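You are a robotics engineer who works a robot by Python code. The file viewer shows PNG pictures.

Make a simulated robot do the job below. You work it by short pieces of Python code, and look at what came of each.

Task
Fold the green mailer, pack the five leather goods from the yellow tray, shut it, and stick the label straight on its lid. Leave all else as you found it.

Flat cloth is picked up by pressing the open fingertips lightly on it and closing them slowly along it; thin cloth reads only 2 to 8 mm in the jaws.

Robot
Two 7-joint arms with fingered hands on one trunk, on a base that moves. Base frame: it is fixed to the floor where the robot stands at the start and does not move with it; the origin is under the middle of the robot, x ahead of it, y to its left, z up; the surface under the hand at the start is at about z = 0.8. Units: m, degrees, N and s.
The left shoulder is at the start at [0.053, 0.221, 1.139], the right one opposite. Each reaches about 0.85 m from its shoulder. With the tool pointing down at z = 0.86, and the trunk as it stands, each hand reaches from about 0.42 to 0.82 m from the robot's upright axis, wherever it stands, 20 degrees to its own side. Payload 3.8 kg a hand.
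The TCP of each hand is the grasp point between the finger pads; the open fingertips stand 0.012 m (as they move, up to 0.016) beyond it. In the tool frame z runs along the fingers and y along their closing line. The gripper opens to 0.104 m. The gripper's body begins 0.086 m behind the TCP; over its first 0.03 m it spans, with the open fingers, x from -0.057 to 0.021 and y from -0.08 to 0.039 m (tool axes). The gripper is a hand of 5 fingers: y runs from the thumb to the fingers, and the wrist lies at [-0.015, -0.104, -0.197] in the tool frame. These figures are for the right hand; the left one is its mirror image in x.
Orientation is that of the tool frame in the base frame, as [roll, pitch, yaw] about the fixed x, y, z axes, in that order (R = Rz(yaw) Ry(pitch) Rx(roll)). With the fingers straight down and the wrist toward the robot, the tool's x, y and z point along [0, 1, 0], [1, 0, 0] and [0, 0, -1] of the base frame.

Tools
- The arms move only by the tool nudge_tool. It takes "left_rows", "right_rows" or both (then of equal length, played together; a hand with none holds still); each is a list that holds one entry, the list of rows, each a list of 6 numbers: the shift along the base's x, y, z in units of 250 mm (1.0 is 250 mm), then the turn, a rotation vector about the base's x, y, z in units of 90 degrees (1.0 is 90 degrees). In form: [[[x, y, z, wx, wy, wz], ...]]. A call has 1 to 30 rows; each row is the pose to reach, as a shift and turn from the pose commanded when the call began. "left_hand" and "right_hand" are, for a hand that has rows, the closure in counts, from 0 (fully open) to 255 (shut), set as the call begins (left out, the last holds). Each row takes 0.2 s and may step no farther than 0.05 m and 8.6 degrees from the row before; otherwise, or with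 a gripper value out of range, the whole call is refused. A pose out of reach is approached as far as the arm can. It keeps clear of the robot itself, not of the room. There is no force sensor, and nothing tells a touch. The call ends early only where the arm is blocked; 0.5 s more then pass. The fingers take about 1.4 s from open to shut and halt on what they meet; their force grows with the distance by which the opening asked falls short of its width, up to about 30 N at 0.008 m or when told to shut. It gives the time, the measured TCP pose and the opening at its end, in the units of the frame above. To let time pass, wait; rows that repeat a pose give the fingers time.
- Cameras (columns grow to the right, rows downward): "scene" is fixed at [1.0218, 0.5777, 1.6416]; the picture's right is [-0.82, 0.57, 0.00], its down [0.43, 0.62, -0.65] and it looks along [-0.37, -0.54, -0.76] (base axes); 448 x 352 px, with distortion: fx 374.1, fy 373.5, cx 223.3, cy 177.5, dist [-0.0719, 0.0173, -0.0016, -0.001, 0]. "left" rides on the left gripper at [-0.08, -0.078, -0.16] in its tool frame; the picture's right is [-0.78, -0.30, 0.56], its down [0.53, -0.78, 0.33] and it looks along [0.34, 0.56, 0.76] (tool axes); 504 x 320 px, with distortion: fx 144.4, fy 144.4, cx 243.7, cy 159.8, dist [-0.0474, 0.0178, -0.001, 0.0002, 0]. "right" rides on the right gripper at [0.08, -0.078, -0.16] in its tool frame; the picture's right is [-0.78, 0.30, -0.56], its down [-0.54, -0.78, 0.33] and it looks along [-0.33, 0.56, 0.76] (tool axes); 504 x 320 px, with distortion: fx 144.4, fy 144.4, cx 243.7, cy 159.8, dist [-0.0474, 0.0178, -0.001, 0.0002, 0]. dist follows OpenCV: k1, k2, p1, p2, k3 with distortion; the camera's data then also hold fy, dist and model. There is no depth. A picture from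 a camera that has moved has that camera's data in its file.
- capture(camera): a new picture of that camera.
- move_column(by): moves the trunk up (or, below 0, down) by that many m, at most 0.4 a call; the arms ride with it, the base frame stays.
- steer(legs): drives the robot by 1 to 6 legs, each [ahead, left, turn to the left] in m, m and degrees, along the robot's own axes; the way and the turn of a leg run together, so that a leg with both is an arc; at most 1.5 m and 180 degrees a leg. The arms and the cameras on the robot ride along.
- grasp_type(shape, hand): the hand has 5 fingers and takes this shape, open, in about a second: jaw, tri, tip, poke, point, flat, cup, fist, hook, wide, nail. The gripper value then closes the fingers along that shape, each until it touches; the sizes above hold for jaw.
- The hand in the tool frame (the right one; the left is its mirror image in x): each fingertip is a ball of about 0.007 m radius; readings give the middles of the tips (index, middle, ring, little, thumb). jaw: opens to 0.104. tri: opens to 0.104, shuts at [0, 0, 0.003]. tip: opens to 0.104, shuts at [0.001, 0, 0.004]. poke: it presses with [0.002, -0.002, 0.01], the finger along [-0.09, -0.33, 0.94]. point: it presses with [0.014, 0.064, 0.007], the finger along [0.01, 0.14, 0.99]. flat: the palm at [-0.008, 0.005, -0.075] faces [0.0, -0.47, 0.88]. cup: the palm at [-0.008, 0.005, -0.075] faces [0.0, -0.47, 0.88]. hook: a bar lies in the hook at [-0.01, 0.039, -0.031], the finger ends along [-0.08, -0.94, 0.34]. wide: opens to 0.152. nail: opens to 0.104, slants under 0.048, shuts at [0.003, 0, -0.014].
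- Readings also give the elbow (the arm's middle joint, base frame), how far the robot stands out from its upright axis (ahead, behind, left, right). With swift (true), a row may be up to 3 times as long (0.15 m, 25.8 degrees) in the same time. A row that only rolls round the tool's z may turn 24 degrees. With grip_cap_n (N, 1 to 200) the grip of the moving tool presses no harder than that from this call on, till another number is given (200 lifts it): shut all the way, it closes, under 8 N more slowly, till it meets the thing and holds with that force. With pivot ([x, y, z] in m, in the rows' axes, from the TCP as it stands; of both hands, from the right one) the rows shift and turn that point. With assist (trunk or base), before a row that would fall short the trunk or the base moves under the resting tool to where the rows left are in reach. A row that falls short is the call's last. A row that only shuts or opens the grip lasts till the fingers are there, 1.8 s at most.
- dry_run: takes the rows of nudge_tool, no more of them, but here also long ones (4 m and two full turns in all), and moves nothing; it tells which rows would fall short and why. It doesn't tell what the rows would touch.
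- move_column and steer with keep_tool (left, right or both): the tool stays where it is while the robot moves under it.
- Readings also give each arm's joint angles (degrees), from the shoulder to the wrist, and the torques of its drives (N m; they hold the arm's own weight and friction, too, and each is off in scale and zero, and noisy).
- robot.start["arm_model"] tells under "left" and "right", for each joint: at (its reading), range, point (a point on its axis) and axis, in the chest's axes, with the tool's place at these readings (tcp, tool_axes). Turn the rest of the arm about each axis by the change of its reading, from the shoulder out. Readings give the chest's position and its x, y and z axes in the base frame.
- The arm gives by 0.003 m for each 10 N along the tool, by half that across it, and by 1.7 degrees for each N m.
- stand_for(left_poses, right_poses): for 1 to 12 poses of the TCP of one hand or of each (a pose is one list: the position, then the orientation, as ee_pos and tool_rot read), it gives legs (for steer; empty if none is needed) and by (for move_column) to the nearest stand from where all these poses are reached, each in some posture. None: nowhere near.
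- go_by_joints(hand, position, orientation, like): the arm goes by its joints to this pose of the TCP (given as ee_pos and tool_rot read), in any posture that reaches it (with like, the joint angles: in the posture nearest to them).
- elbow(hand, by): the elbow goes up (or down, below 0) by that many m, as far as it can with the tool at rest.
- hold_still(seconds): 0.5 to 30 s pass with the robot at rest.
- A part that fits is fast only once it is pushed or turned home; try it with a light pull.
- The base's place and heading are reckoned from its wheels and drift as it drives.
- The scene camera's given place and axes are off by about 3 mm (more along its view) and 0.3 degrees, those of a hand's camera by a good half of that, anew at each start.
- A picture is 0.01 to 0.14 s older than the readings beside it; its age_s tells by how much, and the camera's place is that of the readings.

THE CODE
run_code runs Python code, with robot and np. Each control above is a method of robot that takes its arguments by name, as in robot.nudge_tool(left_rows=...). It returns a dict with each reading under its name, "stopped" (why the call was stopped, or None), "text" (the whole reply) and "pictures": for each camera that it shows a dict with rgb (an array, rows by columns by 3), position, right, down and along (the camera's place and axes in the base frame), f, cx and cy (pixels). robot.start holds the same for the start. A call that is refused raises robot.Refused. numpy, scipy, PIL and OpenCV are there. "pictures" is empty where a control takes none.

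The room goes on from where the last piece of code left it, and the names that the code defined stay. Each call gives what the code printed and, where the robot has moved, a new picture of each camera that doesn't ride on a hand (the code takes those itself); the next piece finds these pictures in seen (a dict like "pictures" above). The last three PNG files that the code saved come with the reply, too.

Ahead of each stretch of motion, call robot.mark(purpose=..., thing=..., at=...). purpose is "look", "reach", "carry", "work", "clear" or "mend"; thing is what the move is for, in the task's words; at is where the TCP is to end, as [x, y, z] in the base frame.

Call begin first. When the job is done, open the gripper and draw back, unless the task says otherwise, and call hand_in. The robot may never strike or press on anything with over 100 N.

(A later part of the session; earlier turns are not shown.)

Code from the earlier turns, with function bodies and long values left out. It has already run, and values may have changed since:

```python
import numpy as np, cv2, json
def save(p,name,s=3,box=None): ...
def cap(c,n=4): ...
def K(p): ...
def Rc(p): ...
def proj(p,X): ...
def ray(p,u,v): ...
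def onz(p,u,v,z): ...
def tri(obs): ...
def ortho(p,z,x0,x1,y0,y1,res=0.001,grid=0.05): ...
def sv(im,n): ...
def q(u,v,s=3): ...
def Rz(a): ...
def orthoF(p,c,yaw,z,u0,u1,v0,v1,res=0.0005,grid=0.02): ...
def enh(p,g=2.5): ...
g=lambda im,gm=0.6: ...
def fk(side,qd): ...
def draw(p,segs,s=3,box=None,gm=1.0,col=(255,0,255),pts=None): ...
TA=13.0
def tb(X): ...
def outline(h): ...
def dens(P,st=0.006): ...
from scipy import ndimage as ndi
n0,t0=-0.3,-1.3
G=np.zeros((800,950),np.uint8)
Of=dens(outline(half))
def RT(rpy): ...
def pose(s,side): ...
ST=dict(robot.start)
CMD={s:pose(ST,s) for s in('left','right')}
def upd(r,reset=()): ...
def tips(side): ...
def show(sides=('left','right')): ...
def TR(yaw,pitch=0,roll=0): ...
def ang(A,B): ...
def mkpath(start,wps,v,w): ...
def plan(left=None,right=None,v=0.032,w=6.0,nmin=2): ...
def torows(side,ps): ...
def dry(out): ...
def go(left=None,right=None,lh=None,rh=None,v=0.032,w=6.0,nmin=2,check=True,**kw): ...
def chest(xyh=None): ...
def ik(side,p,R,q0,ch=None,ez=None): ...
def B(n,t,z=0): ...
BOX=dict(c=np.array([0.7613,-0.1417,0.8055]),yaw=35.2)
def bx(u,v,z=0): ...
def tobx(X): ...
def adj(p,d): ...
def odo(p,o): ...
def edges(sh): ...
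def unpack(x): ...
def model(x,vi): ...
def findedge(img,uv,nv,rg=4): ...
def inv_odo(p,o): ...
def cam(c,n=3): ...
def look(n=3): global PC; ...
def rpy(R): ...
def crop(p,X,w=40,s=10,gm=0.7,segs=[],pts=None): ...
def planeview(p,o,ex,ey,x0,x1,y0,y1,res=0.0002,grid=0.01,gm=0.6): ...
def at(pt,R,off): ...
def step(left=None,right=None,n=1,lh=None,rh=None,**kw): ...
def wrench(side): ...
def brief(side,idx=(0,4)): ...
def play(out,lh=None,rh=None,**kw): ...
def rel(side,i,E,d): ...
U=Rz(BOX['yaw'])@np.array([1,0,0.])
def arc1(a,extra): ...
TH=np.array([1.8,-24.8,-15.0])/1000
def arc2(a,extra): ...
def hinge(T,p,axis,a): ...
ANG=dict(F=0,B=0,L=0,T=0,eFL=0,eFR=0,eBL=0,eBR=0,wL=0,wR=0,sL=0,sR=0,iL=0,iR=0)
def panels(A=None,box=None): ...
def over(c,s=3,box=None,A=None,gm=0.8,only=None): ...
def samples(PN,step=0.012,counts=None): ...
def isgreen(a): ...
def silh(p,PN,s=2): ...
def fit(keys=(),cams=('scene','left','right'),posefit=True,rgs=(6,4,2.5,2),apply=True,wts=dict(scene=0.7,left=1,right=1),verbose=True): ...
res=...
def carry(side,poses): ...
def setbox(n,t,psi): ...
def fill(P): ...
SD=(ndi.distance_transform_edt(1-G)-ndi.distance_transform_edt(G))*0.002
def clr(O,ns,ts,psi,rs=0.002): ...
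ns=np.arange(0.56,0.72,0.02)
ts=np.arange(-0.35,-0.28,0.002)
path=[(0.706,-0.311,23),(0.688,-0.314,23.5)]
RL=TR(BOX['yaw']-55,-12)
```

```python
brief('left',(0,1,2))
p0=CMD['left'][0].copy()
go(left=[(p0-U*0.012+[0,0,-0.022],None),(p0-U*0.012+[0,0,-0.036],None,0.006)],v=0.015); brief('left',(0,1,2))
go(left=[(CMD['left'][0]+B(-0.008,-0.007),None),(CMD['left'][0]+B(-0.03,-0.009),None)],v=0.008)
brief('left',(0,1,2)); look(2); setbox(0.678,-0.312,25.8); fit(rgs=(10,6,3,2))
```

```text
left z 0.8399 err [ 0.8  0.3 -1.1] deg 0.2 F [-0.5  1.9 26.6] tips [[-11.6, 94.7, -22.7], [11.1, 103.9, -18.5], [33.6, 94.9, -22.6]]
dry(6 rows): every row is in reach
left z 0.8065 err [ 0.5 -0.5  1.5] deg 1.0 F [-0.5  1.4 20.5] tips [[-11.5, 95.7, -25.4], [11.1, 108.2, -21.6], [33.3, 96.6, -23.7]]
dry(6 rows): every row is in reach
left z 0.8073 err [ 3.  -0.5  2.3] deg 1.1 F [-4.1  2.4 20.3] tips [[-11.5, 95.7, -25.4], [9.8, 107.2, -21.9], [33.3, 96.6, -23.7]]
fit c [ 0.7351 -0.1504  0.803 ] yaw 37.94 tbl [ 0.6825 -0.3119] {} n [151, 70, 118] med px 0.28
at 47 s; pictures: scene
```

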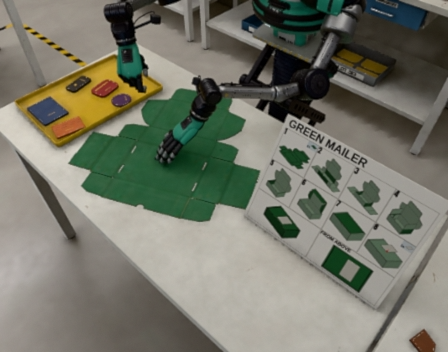

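```python
step(left=[0,0,-0.003])
def steer(legs,**kw):
    x0_,y0_,h0=ST['robot x, y, heading']; pre={s:pose(ST,s) for s in CMD}
    r=upd(robot.steer(legs=legs,**kw)); x1,y1,h1=ST['robot x, y, heading']; R=Rz(h1-h0)
    for s in CMD:
        if kw.get('keep_tool') not in(s,'both'): CMD[s]=(R@(CMD[s][0]-[x0_,y0_,0])+[x1,y1,0],R@CMD[s][1])
    print('steer',r['stopped'],ST['robot x, y, heading'],[l for l in r['text'].split('\n') if l.split(':')[0] not in robot.start])
steer([[-0.09,-0.004,0]])
brief('left',(0,1,2)); brief('right')
setbox(0.61,-0.315,25); look(2); fit(rgs=(14,8,4,2),cams=['left','right']); fit(cams=['scene'],apply=False)
sv(over('scene',4,(0,20,300,250)),'s.png')
```

```text
steer None [-0.0555, -0.4028, 13.0] []
left z 0.8077 err [ 3.5 -0.4  5.7] deg 2.3 F [-0.5  2.  14.4] tips [[-11.5, 95.7, -25.4], [9.7, 103.9, -16.5], [33.3, 96.6, -23.7]]
right z 0.9526 err [ 0.2 -0.1  1.7] deg 0.2 F [ 2.1 -1.9 27.9] tips [[1.7, 23.9, -12.8], [2.4, -24.3, -14.9]]
fit c [ 0.6874 -0.1624  0.803 ] yaw 38.03 tbl [ 0.6333 -0.3129] {} n [92, 103] med px 0.88
fit c [ 0.6881 -0.1634  0.803 ] yaw 37.81 tbl [ 0.6337 -0.314 ] {} n [143] med px 0.12
at 49 s; pictures: scene, s.png
```

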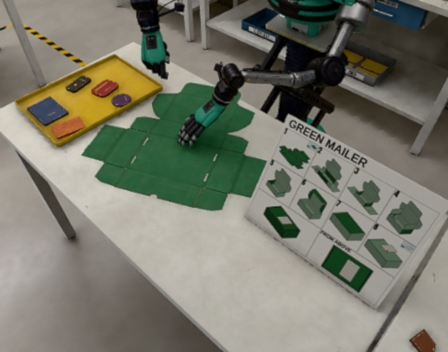

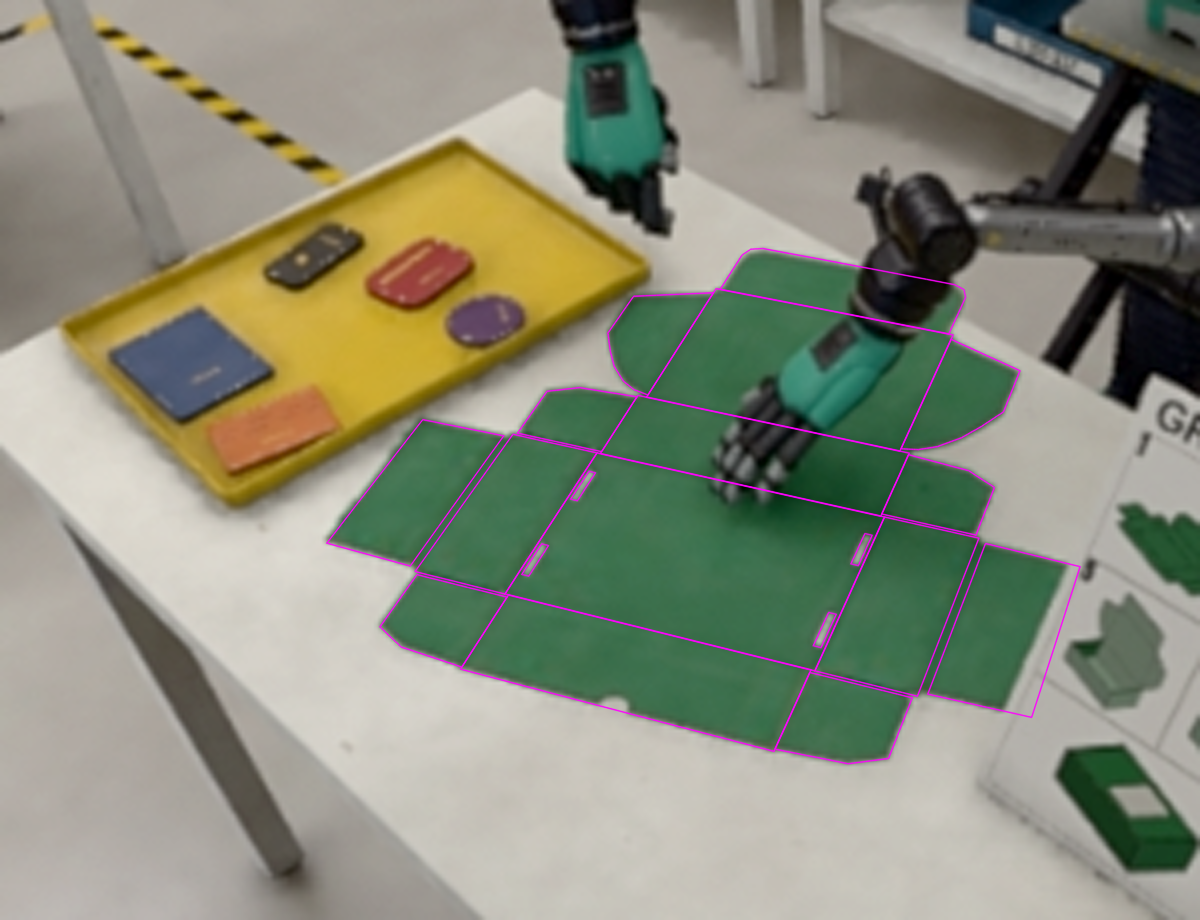

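```python
BOX['c'][:2]=[0.6878,-0.163];BOX['yaw']=37.9
go(left=[(CMD['left'][0]+B(-0.038,-0.001,0.002),None)],v=0.012)
setbox(0.614,-0.314,24.9); look(2); fit(rgs=(8,4,2),cams=['scene']); fit(cams=['left'],apply=False); fit(cams=['right'],apply=False)
U=Rz(BOX['yaw'])@np.array([1,0,0.]);V=Rz(BOX['yaw'])@np.array([0,1,0.])
print(tobx(tips('left')))
sv(orthoF(enh(PC['right'],0.5),(0,0),TA,0.802,0.18,0.45,-0.62,-0.25,0.0004,0.02),'c.png')
```

```text
dry(5 rows): every row is in reach
fit c [ 0.6866 -0.1639  0.803 ] yaw 37.83 tbl [ 0.6321 -0.3141] {} n [142] med px 0.13
fit c [ 0.6858 -0.1624  0.803 ] yaw 38.02 tbl [ 0.6317 -0.3125] {} n [109] med px 0.39
fit c [ 0.6845 -0.162   0.803 ] yaw 38.11 tbl [ 0.6305 -0.3119] {} n [102] med px 0.47
[[-118.0423   -1.3225   13.7604]
 [ -96.3712    7.002     2.5284]
 [ -81.3721   24.4313   12.0937]
 [ -74.0492   51.7534   28.7735]
 [-163.9062   10.5734   41.9271]]
at 51 s; pictures: scene, c.png
```

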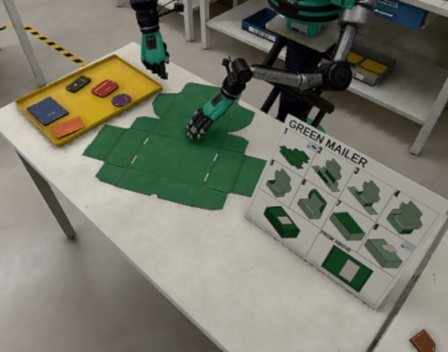

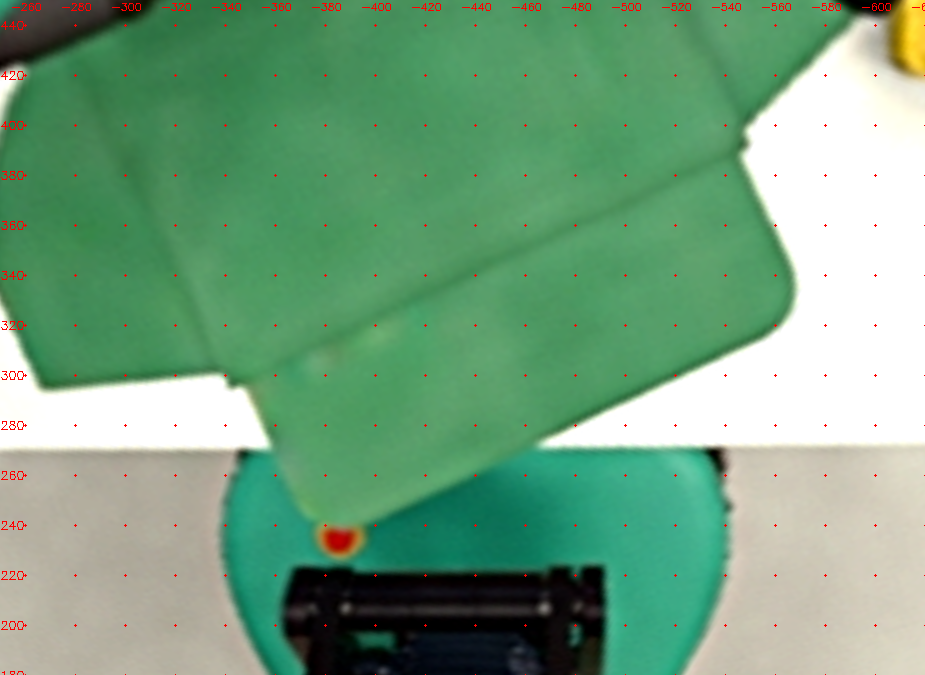

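```python
BOX['c'][:2]=[0.6857,-0.1628];BOX['yaw']=38.0
U=Rz(BOX['yaw'])@np.array([1,0,0.]);V=Rz(BOX['yaw'])@np.array([0,1,0.])
MID=np.array([11.1,103.9,-18.5])/1000
RLh=TR(BOX['yaw']-55,-12)
Rh=TR(TA+38,34); dh=Rz(TA+38)@np.array([1,0,0.]); H0=B(0.255,-0.391,0.7895)
robot.mark(purpose='reach',thing='green mailer lid (from below)',at=list(map(float,at(H0,Rh,TH)[0])))
out=plan(left=[(CMD['left'][0]+[0,0,0.022],None),at(bx(-10,-5,24),RLh,MID),at(bx(-5,-5,7),RLh,MID)+(0.012,),at(bx(-5,-5,-3),RLh,MID)+(0.006,)],
         right=[at(H0-dh*0.034+[0,0,0.075],Rh,TH),at(H0-dh*0.034,Rh,TH)+(0.02,)])
assert dry(out); play(out)
show(); brief('left',(0,1,2)); print(tb(tips('right')[[0,4]]))
look(2); fit(cams=['right'],apply=False)
sv(over('right',3),'r.png')
```

```text
dry(15 rows): every row is in reach
t 54.6 stopped None base [-0.0554, -0.4028, 13.0] chest [-0.0391, -0.4007, 1.1445]
left flat pos [ 0.5866 -0.1502  0.8086] rot [-170.3, -0.1, 73.2] err_mm [ 5.9 -0.6  5.1] deg 2.3 gap 0.0
   q [65.8, 7.4, -33.9, 48.5, 37.2, -71.1, -11.3] elbow [0.1959, -0.0963, 1.0008] tq [17.32, -0.63, 3.29, 6.6, 0.13, 0.73, 0.12]
   tips [[-11.5, 95.7, -25.4], [10.3, 106.2, -19.9], [33.3, 96.6, -23.7], [55.3, 76.3, -37.2], [-41.6, 55.1, -47.4]]
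right nail pos [ 0.3358 -0.327   0.7901] rot [146.0, 0.2, 141.1] err_mm [ 1.2  1.7 -0.8] deg 0.2 gap 0.0338
   q [22.7, 53.8, -64.4, 129.2, -29.3, -32.3, 69.9] elbow [0.1599, -0.807, 0.9526] tq [6.29, 3.46, 4.02, 6.02, -0.4, 0.3, -0.03]
   tips [[1.7, 23.9, -12.8], [-8.8, -3.2, -47.1], [-25.0, -6.8, -55.6], [-36.0, -8.1, -62.5], [2.4, -24.3, -14.9]]
left z 0.8086 err [ 5.9 -0.6  5.1] deg 2.3 F [-2.5  2.  26.7] tips [[-11.5, 95.7, -25.4], [10.3, 106.2, -19.9], [33.3, 96.6, -23.7]]
[[ 0.2625 -0.3849  0.8141]
 [ 0.2297 -0.4098  0.7889]]
fit c [ 0.675  -0.1667  0.803 ] yaw 38.43 tbl [ 0.6202 -0.3142] {} n [72] med px 0.26
at 55 s; pictures: scene, r.png
```

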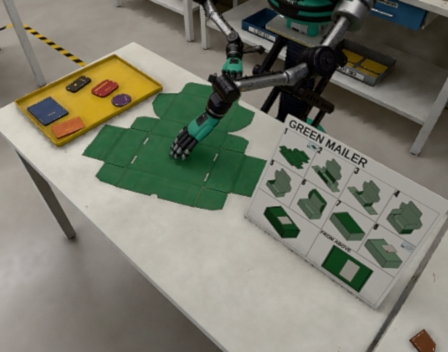

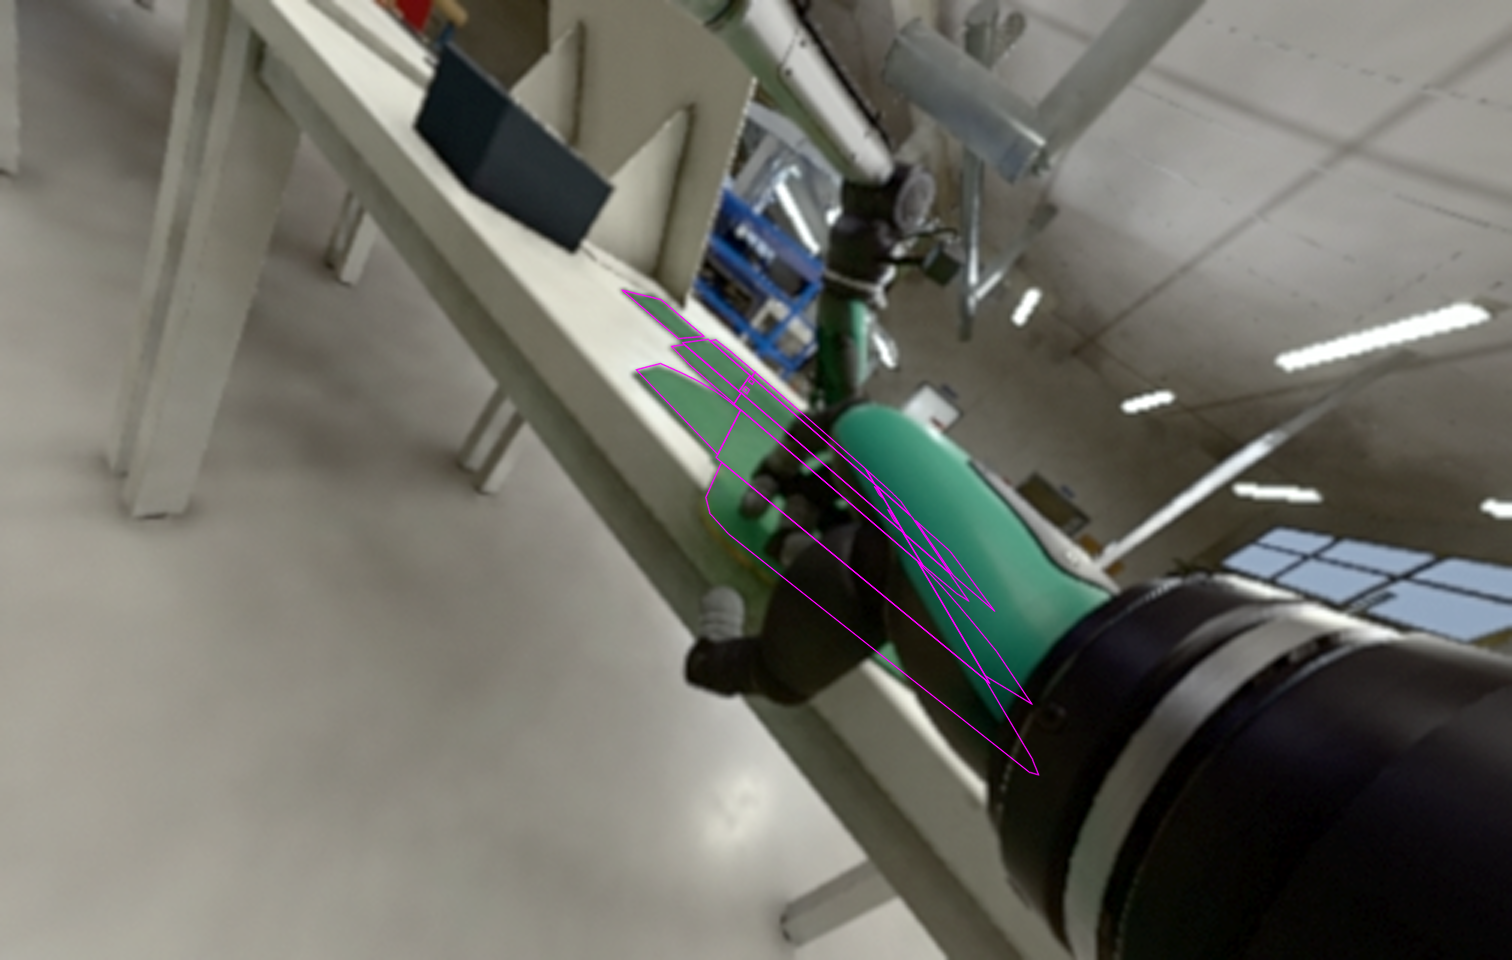

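```python
for s in CMD: CMD[s]=(pose(ST,s)[0],pose(ST,s)[1])
def steer(legs,**kw):
    r=upd(robot.steer(legs=legs,**kw),reset=('left','right'))
    print('steer',r['stopped'],ST['robot x, y, heading'],[l for l in r['text'].split('\n') if l.split(':')[0] not in robot.start])
look(4)
edge=[[B(0.271,t,z) for t in(-0.7,-0.1)] for z in(0.8015,)]
PN=panels()
sv(np.hstack([crop(PC[c],H0,w,s,0.55,segs=edge+[PN['T']],pts=tips('right')[[0,4]]) for c,w,s in[('right',50,9),('left',50,9)]]),'a.png')
save(PC['left'],'l.png',3)
```

```text
at 55 s; pictures: a.png, l.png
```

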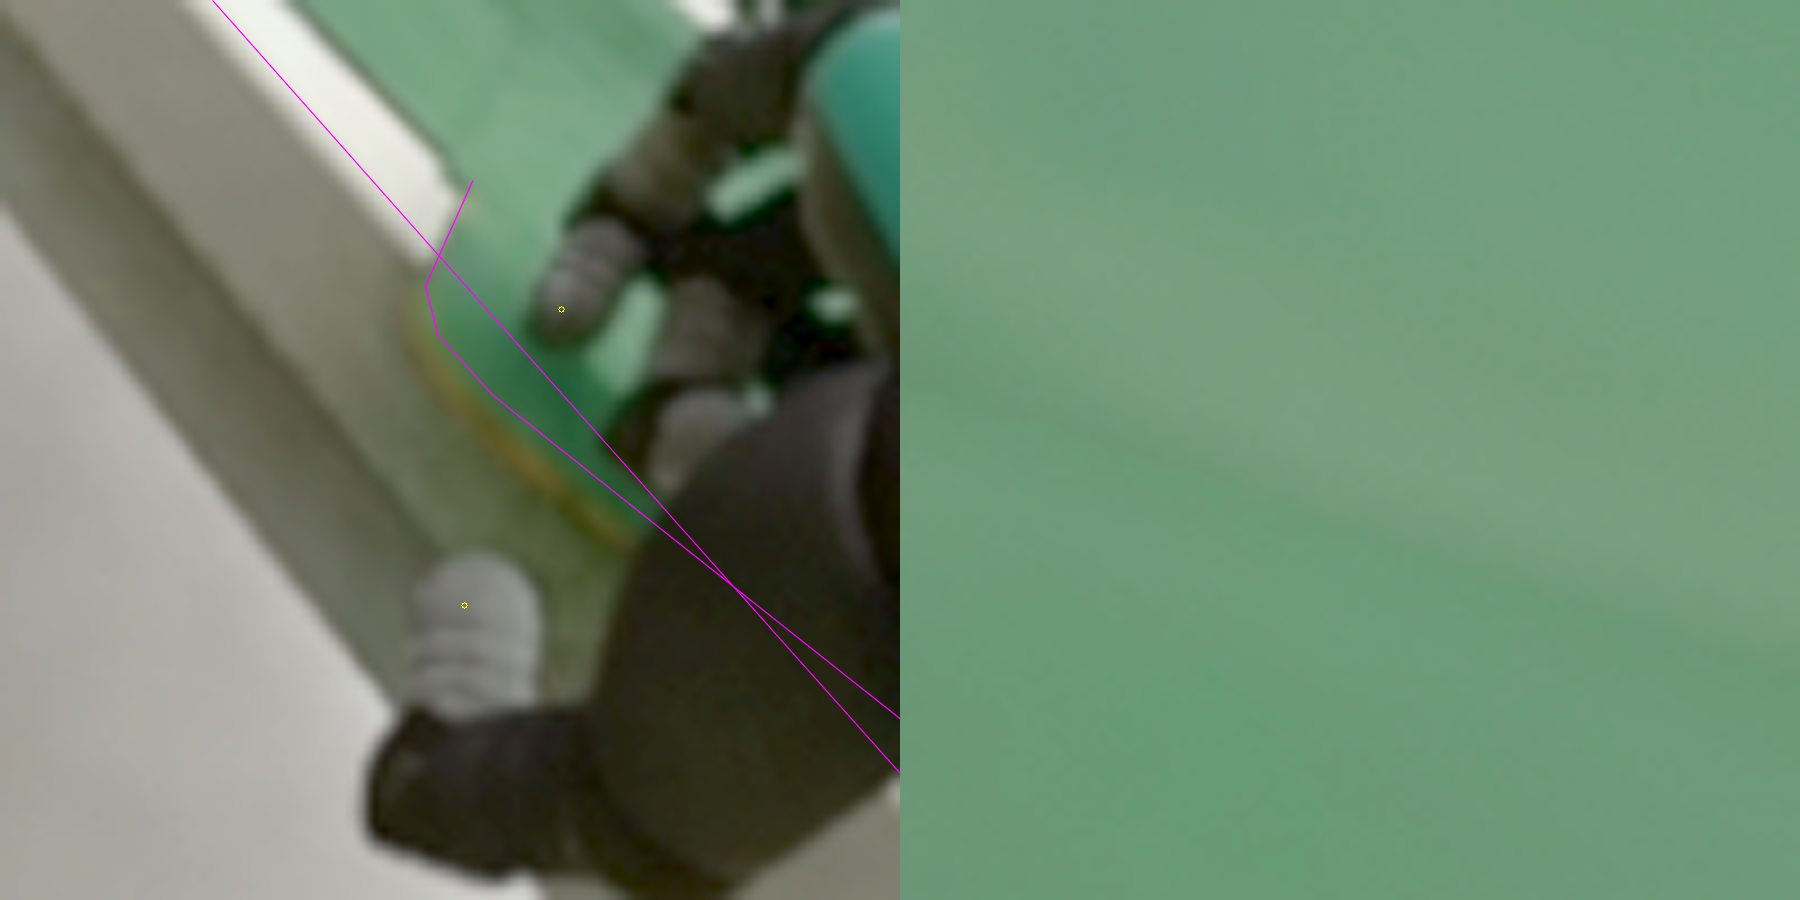

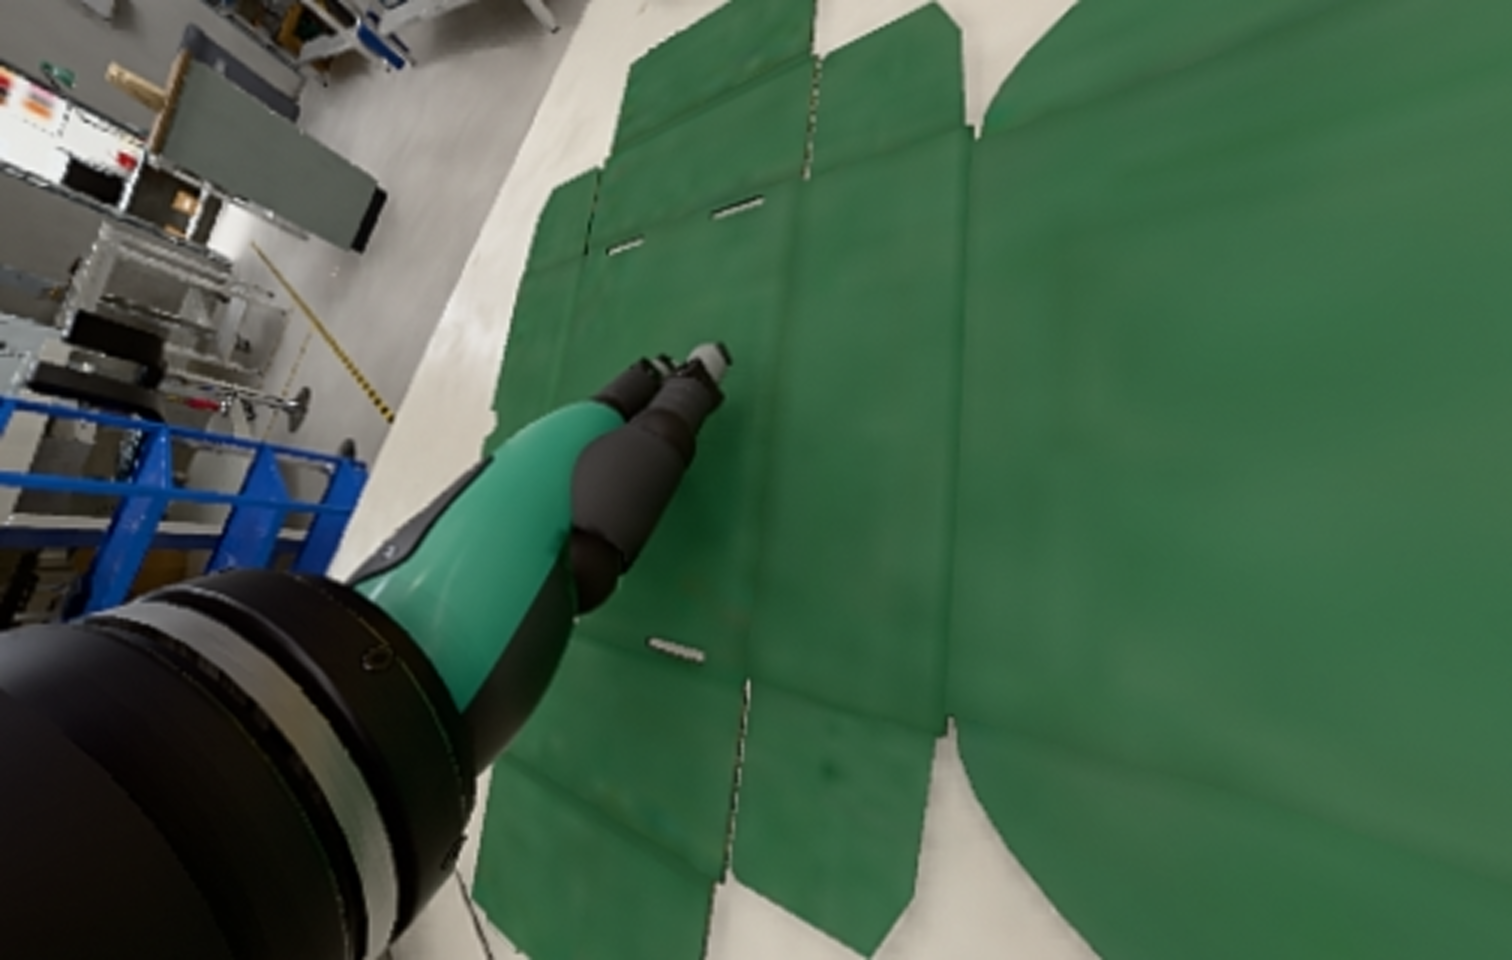

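```python
robot.mark(purpose='work',thing='green mailer: raise lid and back wall',at=list(map(float,bx(-250,60,190))))
Rh=CMD['right'][1]
H0=B(0.255,-0.391,0.7885); h0=tobx(H0); print(h0)
def lidpt(a,r,v): a=np.radians(a); return bx(-82-r*np.cos(a),v,r*np.sin(a))
go(left=[(CMD['left'][0]+[0,0,-0.008],None)],right=[at(H0-dh*0.02,Rh,TH),at(H0,Rh,TH)+(0.01,)],v=0.012)
brief('left',(0,1,2)); brief('right')
r0=-82-h0[0]
go(right=[at(lidpt(1,r0,h0[1]),Rh,TH)+(0.008,),at(lidpt(5,r0-3,h0[1]-6),Rh,TH),at(lidpt(12,r0-7,h0[1]-18),Rh,TH)],v=0.014)
brief('left',(0,1,2)); brief('right')
look(2); ANG.update(B=12,L=2); fit(['B','L','T'],cams=['scene','left'],rgs=(8,5,3,2))
sv(over('right',3),'r.png');sv(over('scene',4,(0,20,300,250)),'s.png')
```

```text
[-374.2445   88.3132  -14.5   ]
dry(4 rows): every row is in reach
left z 0.8030 err [0.2 0.5 2.4] deg 0.7 F [-2.4  1.5 22. ] tips [[-11.5, 95.7, -25.4], [11.3, 108.2, -21.7], [33.3, 96.6, -23.7]]
right z 0.7919 err [-0.6 -2.2  2. ] deg 0.1 F [ -4.9 -16.9  21.2] tips [[1.7, 23.9, -12.8], [2.4, -24.3, -14.9]]
dry(8 rows): every row is in reach
left z 0.8042 err [-0.1  0.3  3.6] deg 1.1 F [-4.9  1.7 21. ] tips [[-11.5, 95.7, -25.4], [11.2, 105.9, -19.7], [33.3, 96.6, -23.7]]
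right z 0.8652 err [-0.3 -1.3  1.5] deg 0.1 F [ -2.1 -15.6  20.4] tips [[1.7, 23.9, -12.8], [1.4, -25.9, -14.5]]
fit c [ 0.6859 -0.1638  0.803 ] yaw 38.20 tbl [ 0.6315 -0.3139] {'B': '11.0±0.5', 'L': '4.2±1.0', 'T': '1.0±2.0'} n [135, 62] med px 0.14
at 58 s; pictures: scene, r.png, s.png
```

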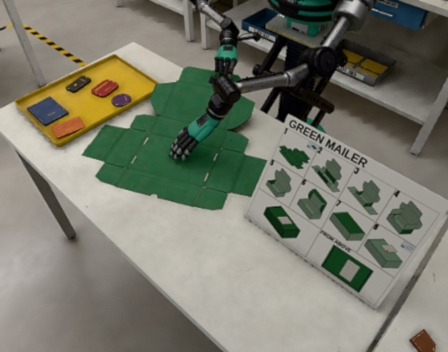

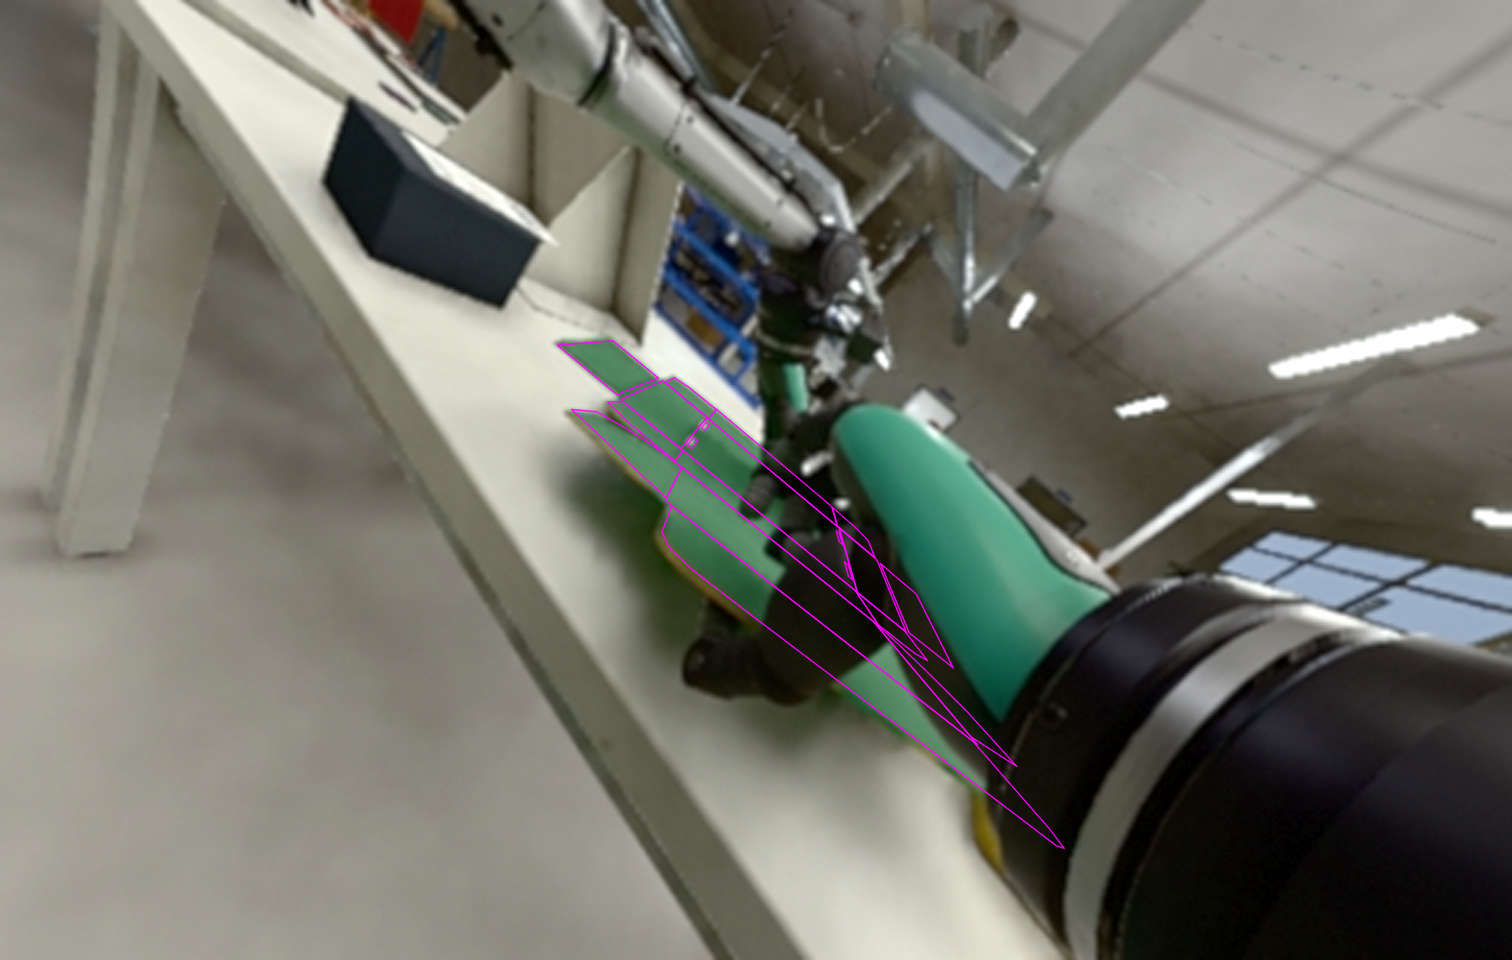

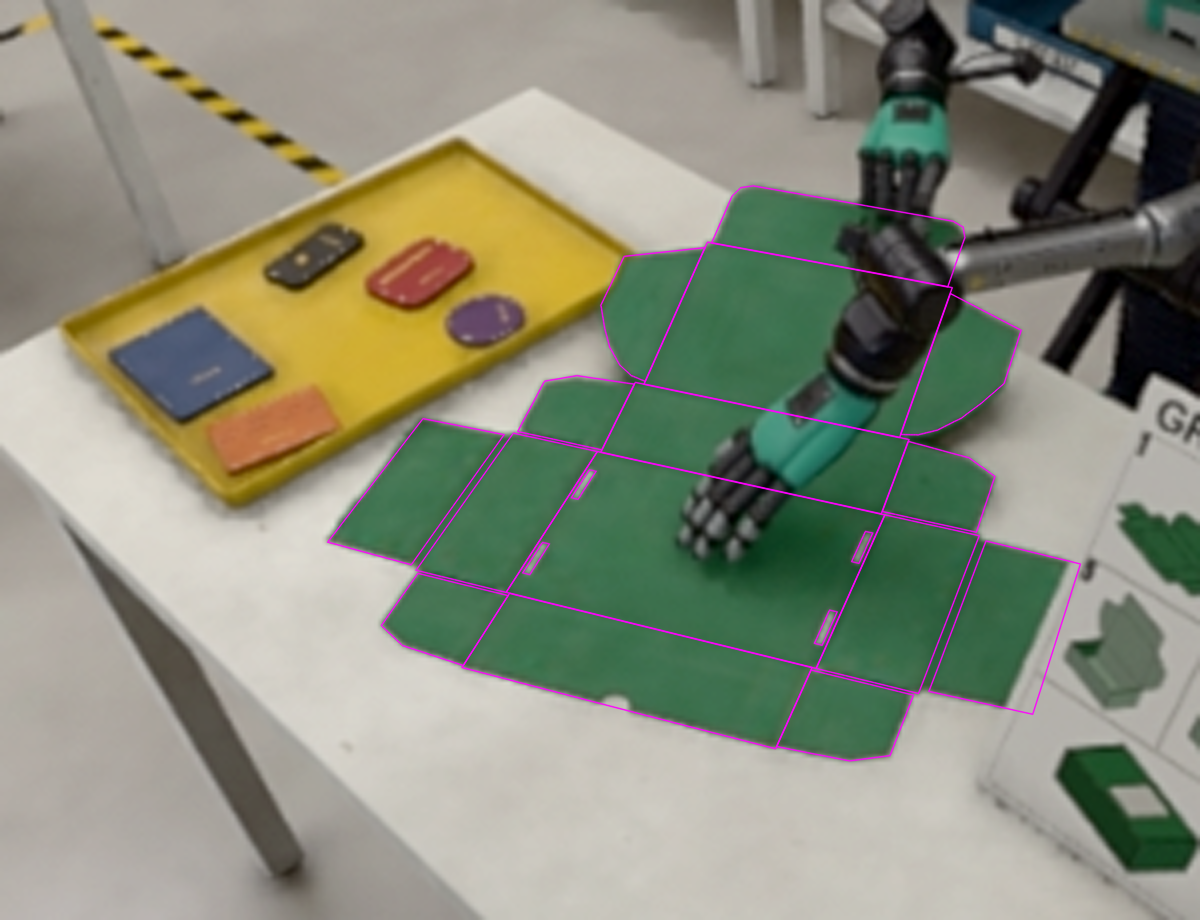

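```python
go(right=[at(lidpt(22,279,40),Rh,TH),at(lidpt(33,272,10),Rh,TH)],v=0.022)
look(2); ANG.update(B=30,L=9); fit(['B','L','T'],cams=['scene','left'],rgs=(10,5,3,2))
if 25<ANG['B']+ANG['L']*0.7<45:
    go(right=[at(lidpt(42,268,-10),Rh,TH),at(lidpt(51,264,-25),Rh,TH)],v=0.022)
    look(2); ANG['B']+=18; fit(['B','L','T'],cams=['scene','left'],rgs=(10,5,3,2))
show()
sv(over('right',3),'r.png');sv(over('scene',4,(0,0,300,250)),'s.png')
```

```text
dry(7 rows): every row is in reach
fit c [ 0.6849 -0.1666  0.803 ] yaw 39.53 tbl [ 0.6299 -0.3164] {'B': '29.6±0.6', 'L': '6.3±1.3', 'T': '4.0±3.4'} n [137, 55] med px 0.25
dry(6 rows): every row is in reach
fit c [ 0.688  -0.1672  0.803 ] yaw 41.32 tbl [ 0.6328 -0.3177] {'B': '45.1±0.4', 'L': '8.2±1.3', 'T': '1.6±5.4'} n [138, 51] med px 0.12
t 61.4 stopped None base [-0.0553, -0.4028, 13.0] chest [-0.0391, -0.4007, 1.1453]
left flat pos [ 0.5884 -0.1515  0.8064] rot [-171.8, -0.3, 73.0] err_mm [ 1.8 -1.3  5.8] deg 1.5 gap 0.0
   q [64.6, 7.7, -33.7, 49.4, 37.1, -69.3, -11.5] elbow [0.1921, -0.0963, 0.9956] tq [12.21, 0.75, 1.66, 3.42, -0.27, -0.91, 0.07]
   tips [[-11.5, 95.7, -25.4], [11.6, 104.4, -19.0], [33.3, 96.6, -23.7], [55.3, 76.3, -37.2], [-41.6, 55.1, -47.4]]
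right nail pos [ 0.5288 -0.3238  1.0106] rot [146.0, 0.3, 141.0] err_mm [-0.2 -1.4  1. ] deg 0.1 gap 0.0342
   q [75.2, 54.3, -67.4, 114.4, 45.2, -33.1, 35.4] elbow [0.2756, -0.7797, 1.0731] tq [12.69, 2.07, 8.52, 1.33, -0.56, 1.05, 0.0]
   tips [[1.7, 23.9, -12.8], [-8.8, -3.2, -47.1], [-25.0, -6.8, -55.6], [-36.0, -8.1, -62.5], [1.7, -25.2, -15.2]]
at 61 s; pictures: scene, r.png, s.png
```

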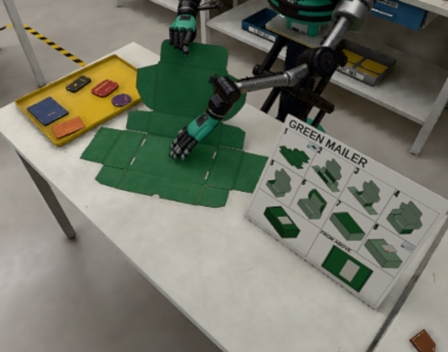

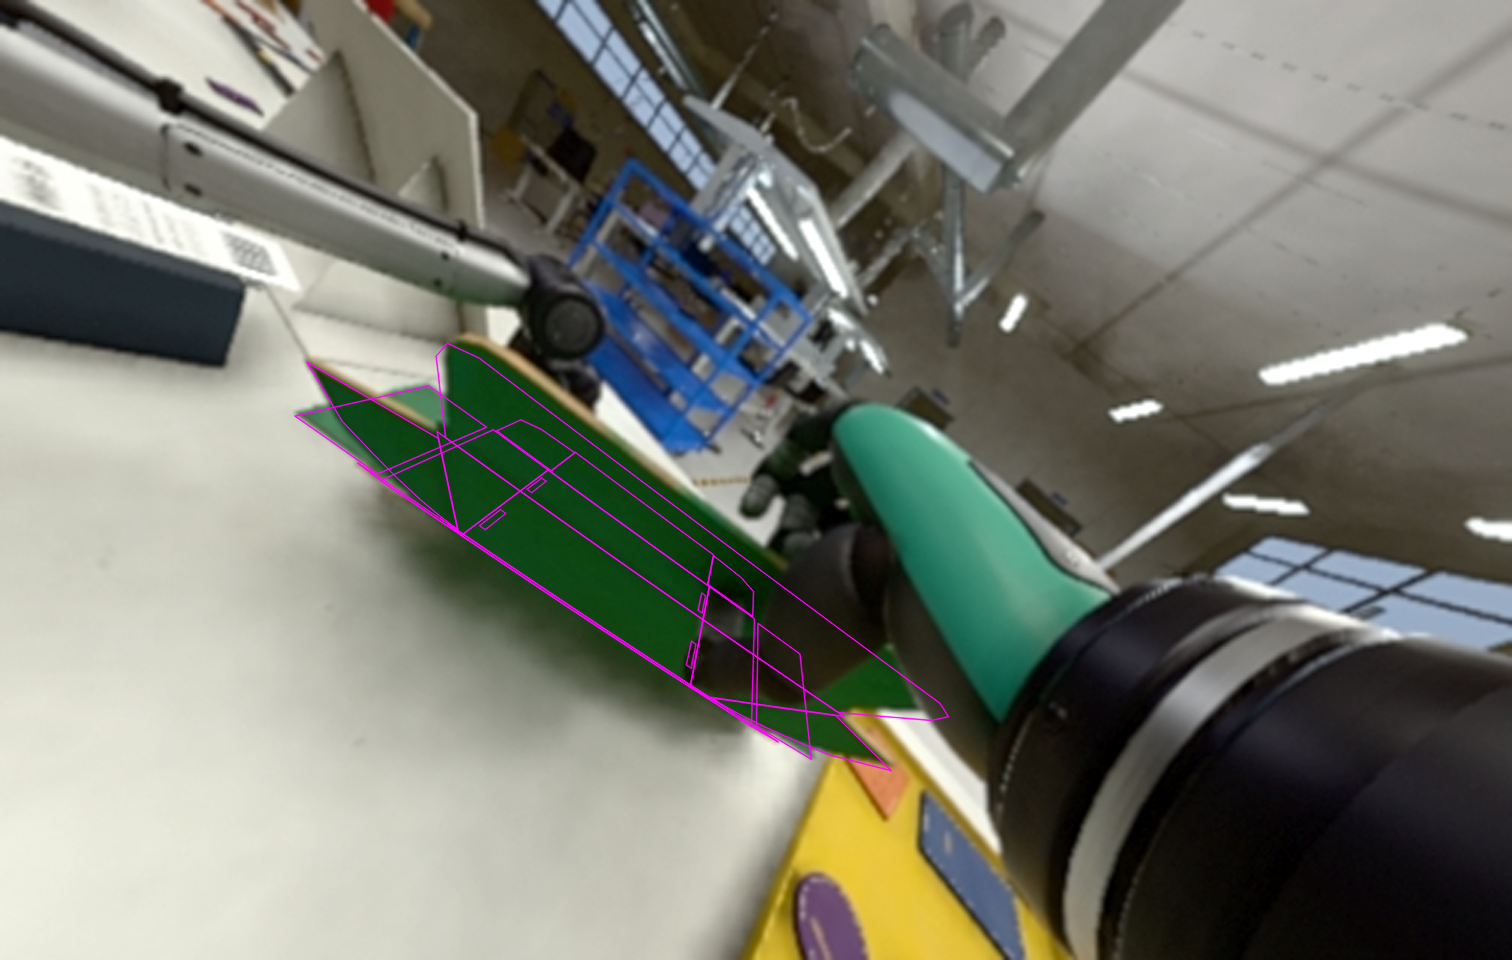

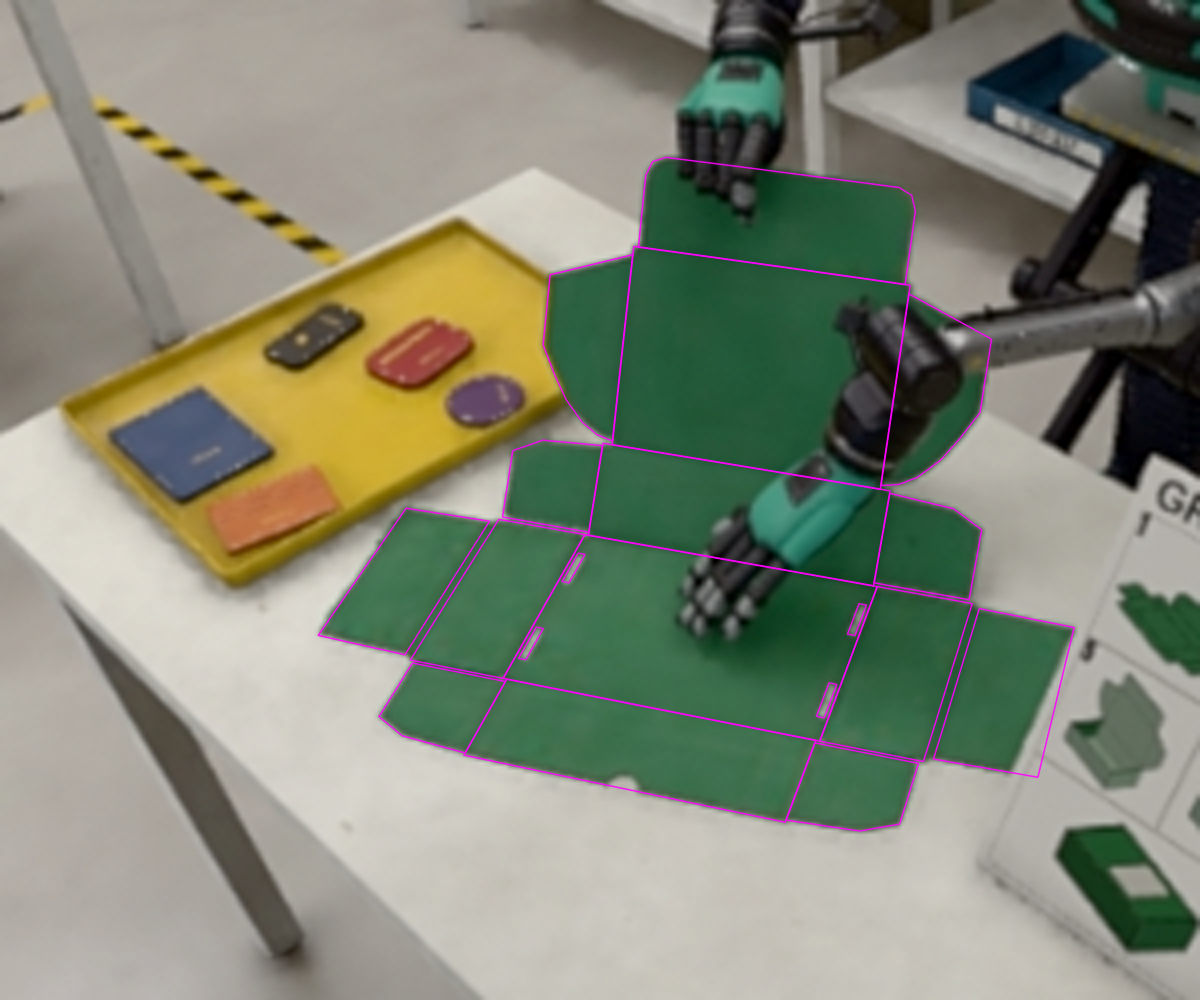

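```python
def frames(A=None,box=None):
    A=A or ANG; box=box or BOX; T0=np.eye(4);T0[:3,:3]=Rz(box['yaw'])/1000;T0[:3,3]=box['c']; o=dict(base=T0)
    o['F']=hinge(T0,(82,0,0),(0,-1,0),A['F']);o['B']=hinge(T0,(-82,0,0),(0,1,0),A['B']);o['L']=hinge(o['B'],(-158,0,0),(0,1,0),A['L']);o['T']=hinge(o['L'],(-316,0,0),(0,1,0),A['T'])
    for s,m in(('L',1),('R',-1)):
        o['eF'+s]=hinge(o['F'],(0,121*m,0),(m,0,0),A['eF'+s]);o['eB'+s]=hinge(o['B'],(0,121*m,0),(m,0,0),A['eB'+s]);o['w'+s]=hinge(o['L'],(0,113*m,0),(m,0,0),A['w'+s])
        o['s'+s]=hinge(T0,(0,124*m,0),(m,0,0),A['s'+s]);o['i'+s]=hinge(hinge(o['s'+s],(0,201*m,0),(m,0,0),A['i'+s]/2),(0,207.5*m,0),(m,0,0),A['i'+s]/2)
    return o
def on(name,u,v,z=0,box=None,**A): return (frames({**ANG,**A},box)[name]@[u,v,z,1])[:3]
def inp(name,X): return (np.linalg.inv(frames()[name])@np.r_[X,1])[:3]
fit(['B','L','T'],rgs=(4,3,2))
print('thumb in tuck frame',inp('T',tips('right')[4]),'index',inp('T',tips('right')[0]))
print('left tips',tobx(tips('left'))[:3])
```

```text
fit c [ 0.6879 -0.1666  0.803 ] yaw 41.34 tbl [ 0.6328 -0.3171] {'B': '45.2±0.3', 'L': '8.4±0.5', 'T': '4.3±0.6'} n [138, 52, 59] med px 0.16
thumb in tuck frame [-349.5087  -16.1826   -6.3066] index [-349.0653   -8.9973   42.3221]
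left tips [[-22.9014 -12.7092  14.8304]
 [  0.8352  -7.1175   7.376 ]
 [ 15.5802  10.2564  13.254 ]]
at 61 s; pictures: none, as the robot has not moved
```

```python
PIN=np.array([3,0,-14.])/1000
Rp=TR(TA+36,32)
robot.mark(purpose='carry',thing='green mailer: turn it so its front faces me',at=list(map(float,on('T',-371,-80,1))))
go(right=[at(on('T',-368,-72,-6.5),Rp,TH)],v=0.022)
look(2); fit(['B','L','T'],rgs=(8,4,3,2)); print('thumb',inp('T',tips('right')[4]))
go(right=[at(on('T',-370,inp('T',tips('right')[4])[1],1.5),Rp,PIN)],rh=255,nmin=4,grip_cap_n=12)
show(['right'])
look(2); fit(['B','L','T'],rgs=(8,4,3,2)); print('thumb',inp('T',tips('right')[4]),'index',inp('T',tips('right')[0]))
sv(over('right',3),'r.png')
```

```text
dry(4 rows): every row is in reach
fit c [ 0.6899 -0.1667  0.803 ] yaw 43.28 tbl [ 0.6348 -0.3176] {'B': '46.0±0.4', 'L': '5.9±0.6', 'T': '5.2±0.7'} n [142, 53, 58] med px 0.27
thumb [-371.3036  -63.1884   -7.1575]
dry(4 rows): every row is in reach
t 64.0 stopped None base [-0.0553, -0.4028, 13.0] chest [-0.0391, -0.4006, 1.1457]
right nail pos [ 0.5526 -0.3915  1.0185] rot [147.7, -0.1, 139.3] err_mm [ 1.7 -3.9  2.2] deg 0.4 gap 0.0149
   q [79.1, 64.0, -69.5, 113.3, 61.2, -28.9, 23.8] elbow [0.2514, -0.8164, 1.0994] tq [11.92, 2.23, 8.2, 0.61, -0.31, 1.13, 0.01]
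   tips [[4.5, 6.1, -13.0], [-8.8, -3.2, -47.1], [-25.0, -6.8, -55.6], [-36.0, -8.1, -62.5], [1.3, -24.8, -15.4]]
fit c [ 0.6894 -0.1663  0.803 ] yaw 43.37 tbl [ 0.6344 -0.3172] {'B': '42.0±0.3', 'L': '9.0±0.6', 'T': '7.9±0.9'} n [141, 53, 52] med px 0.21
thumb [-375.0686  -71.4202  -17.3302] index [-373.5731  -65.4317   13.2101]
at 65 s; pictures: scene, r.png
```

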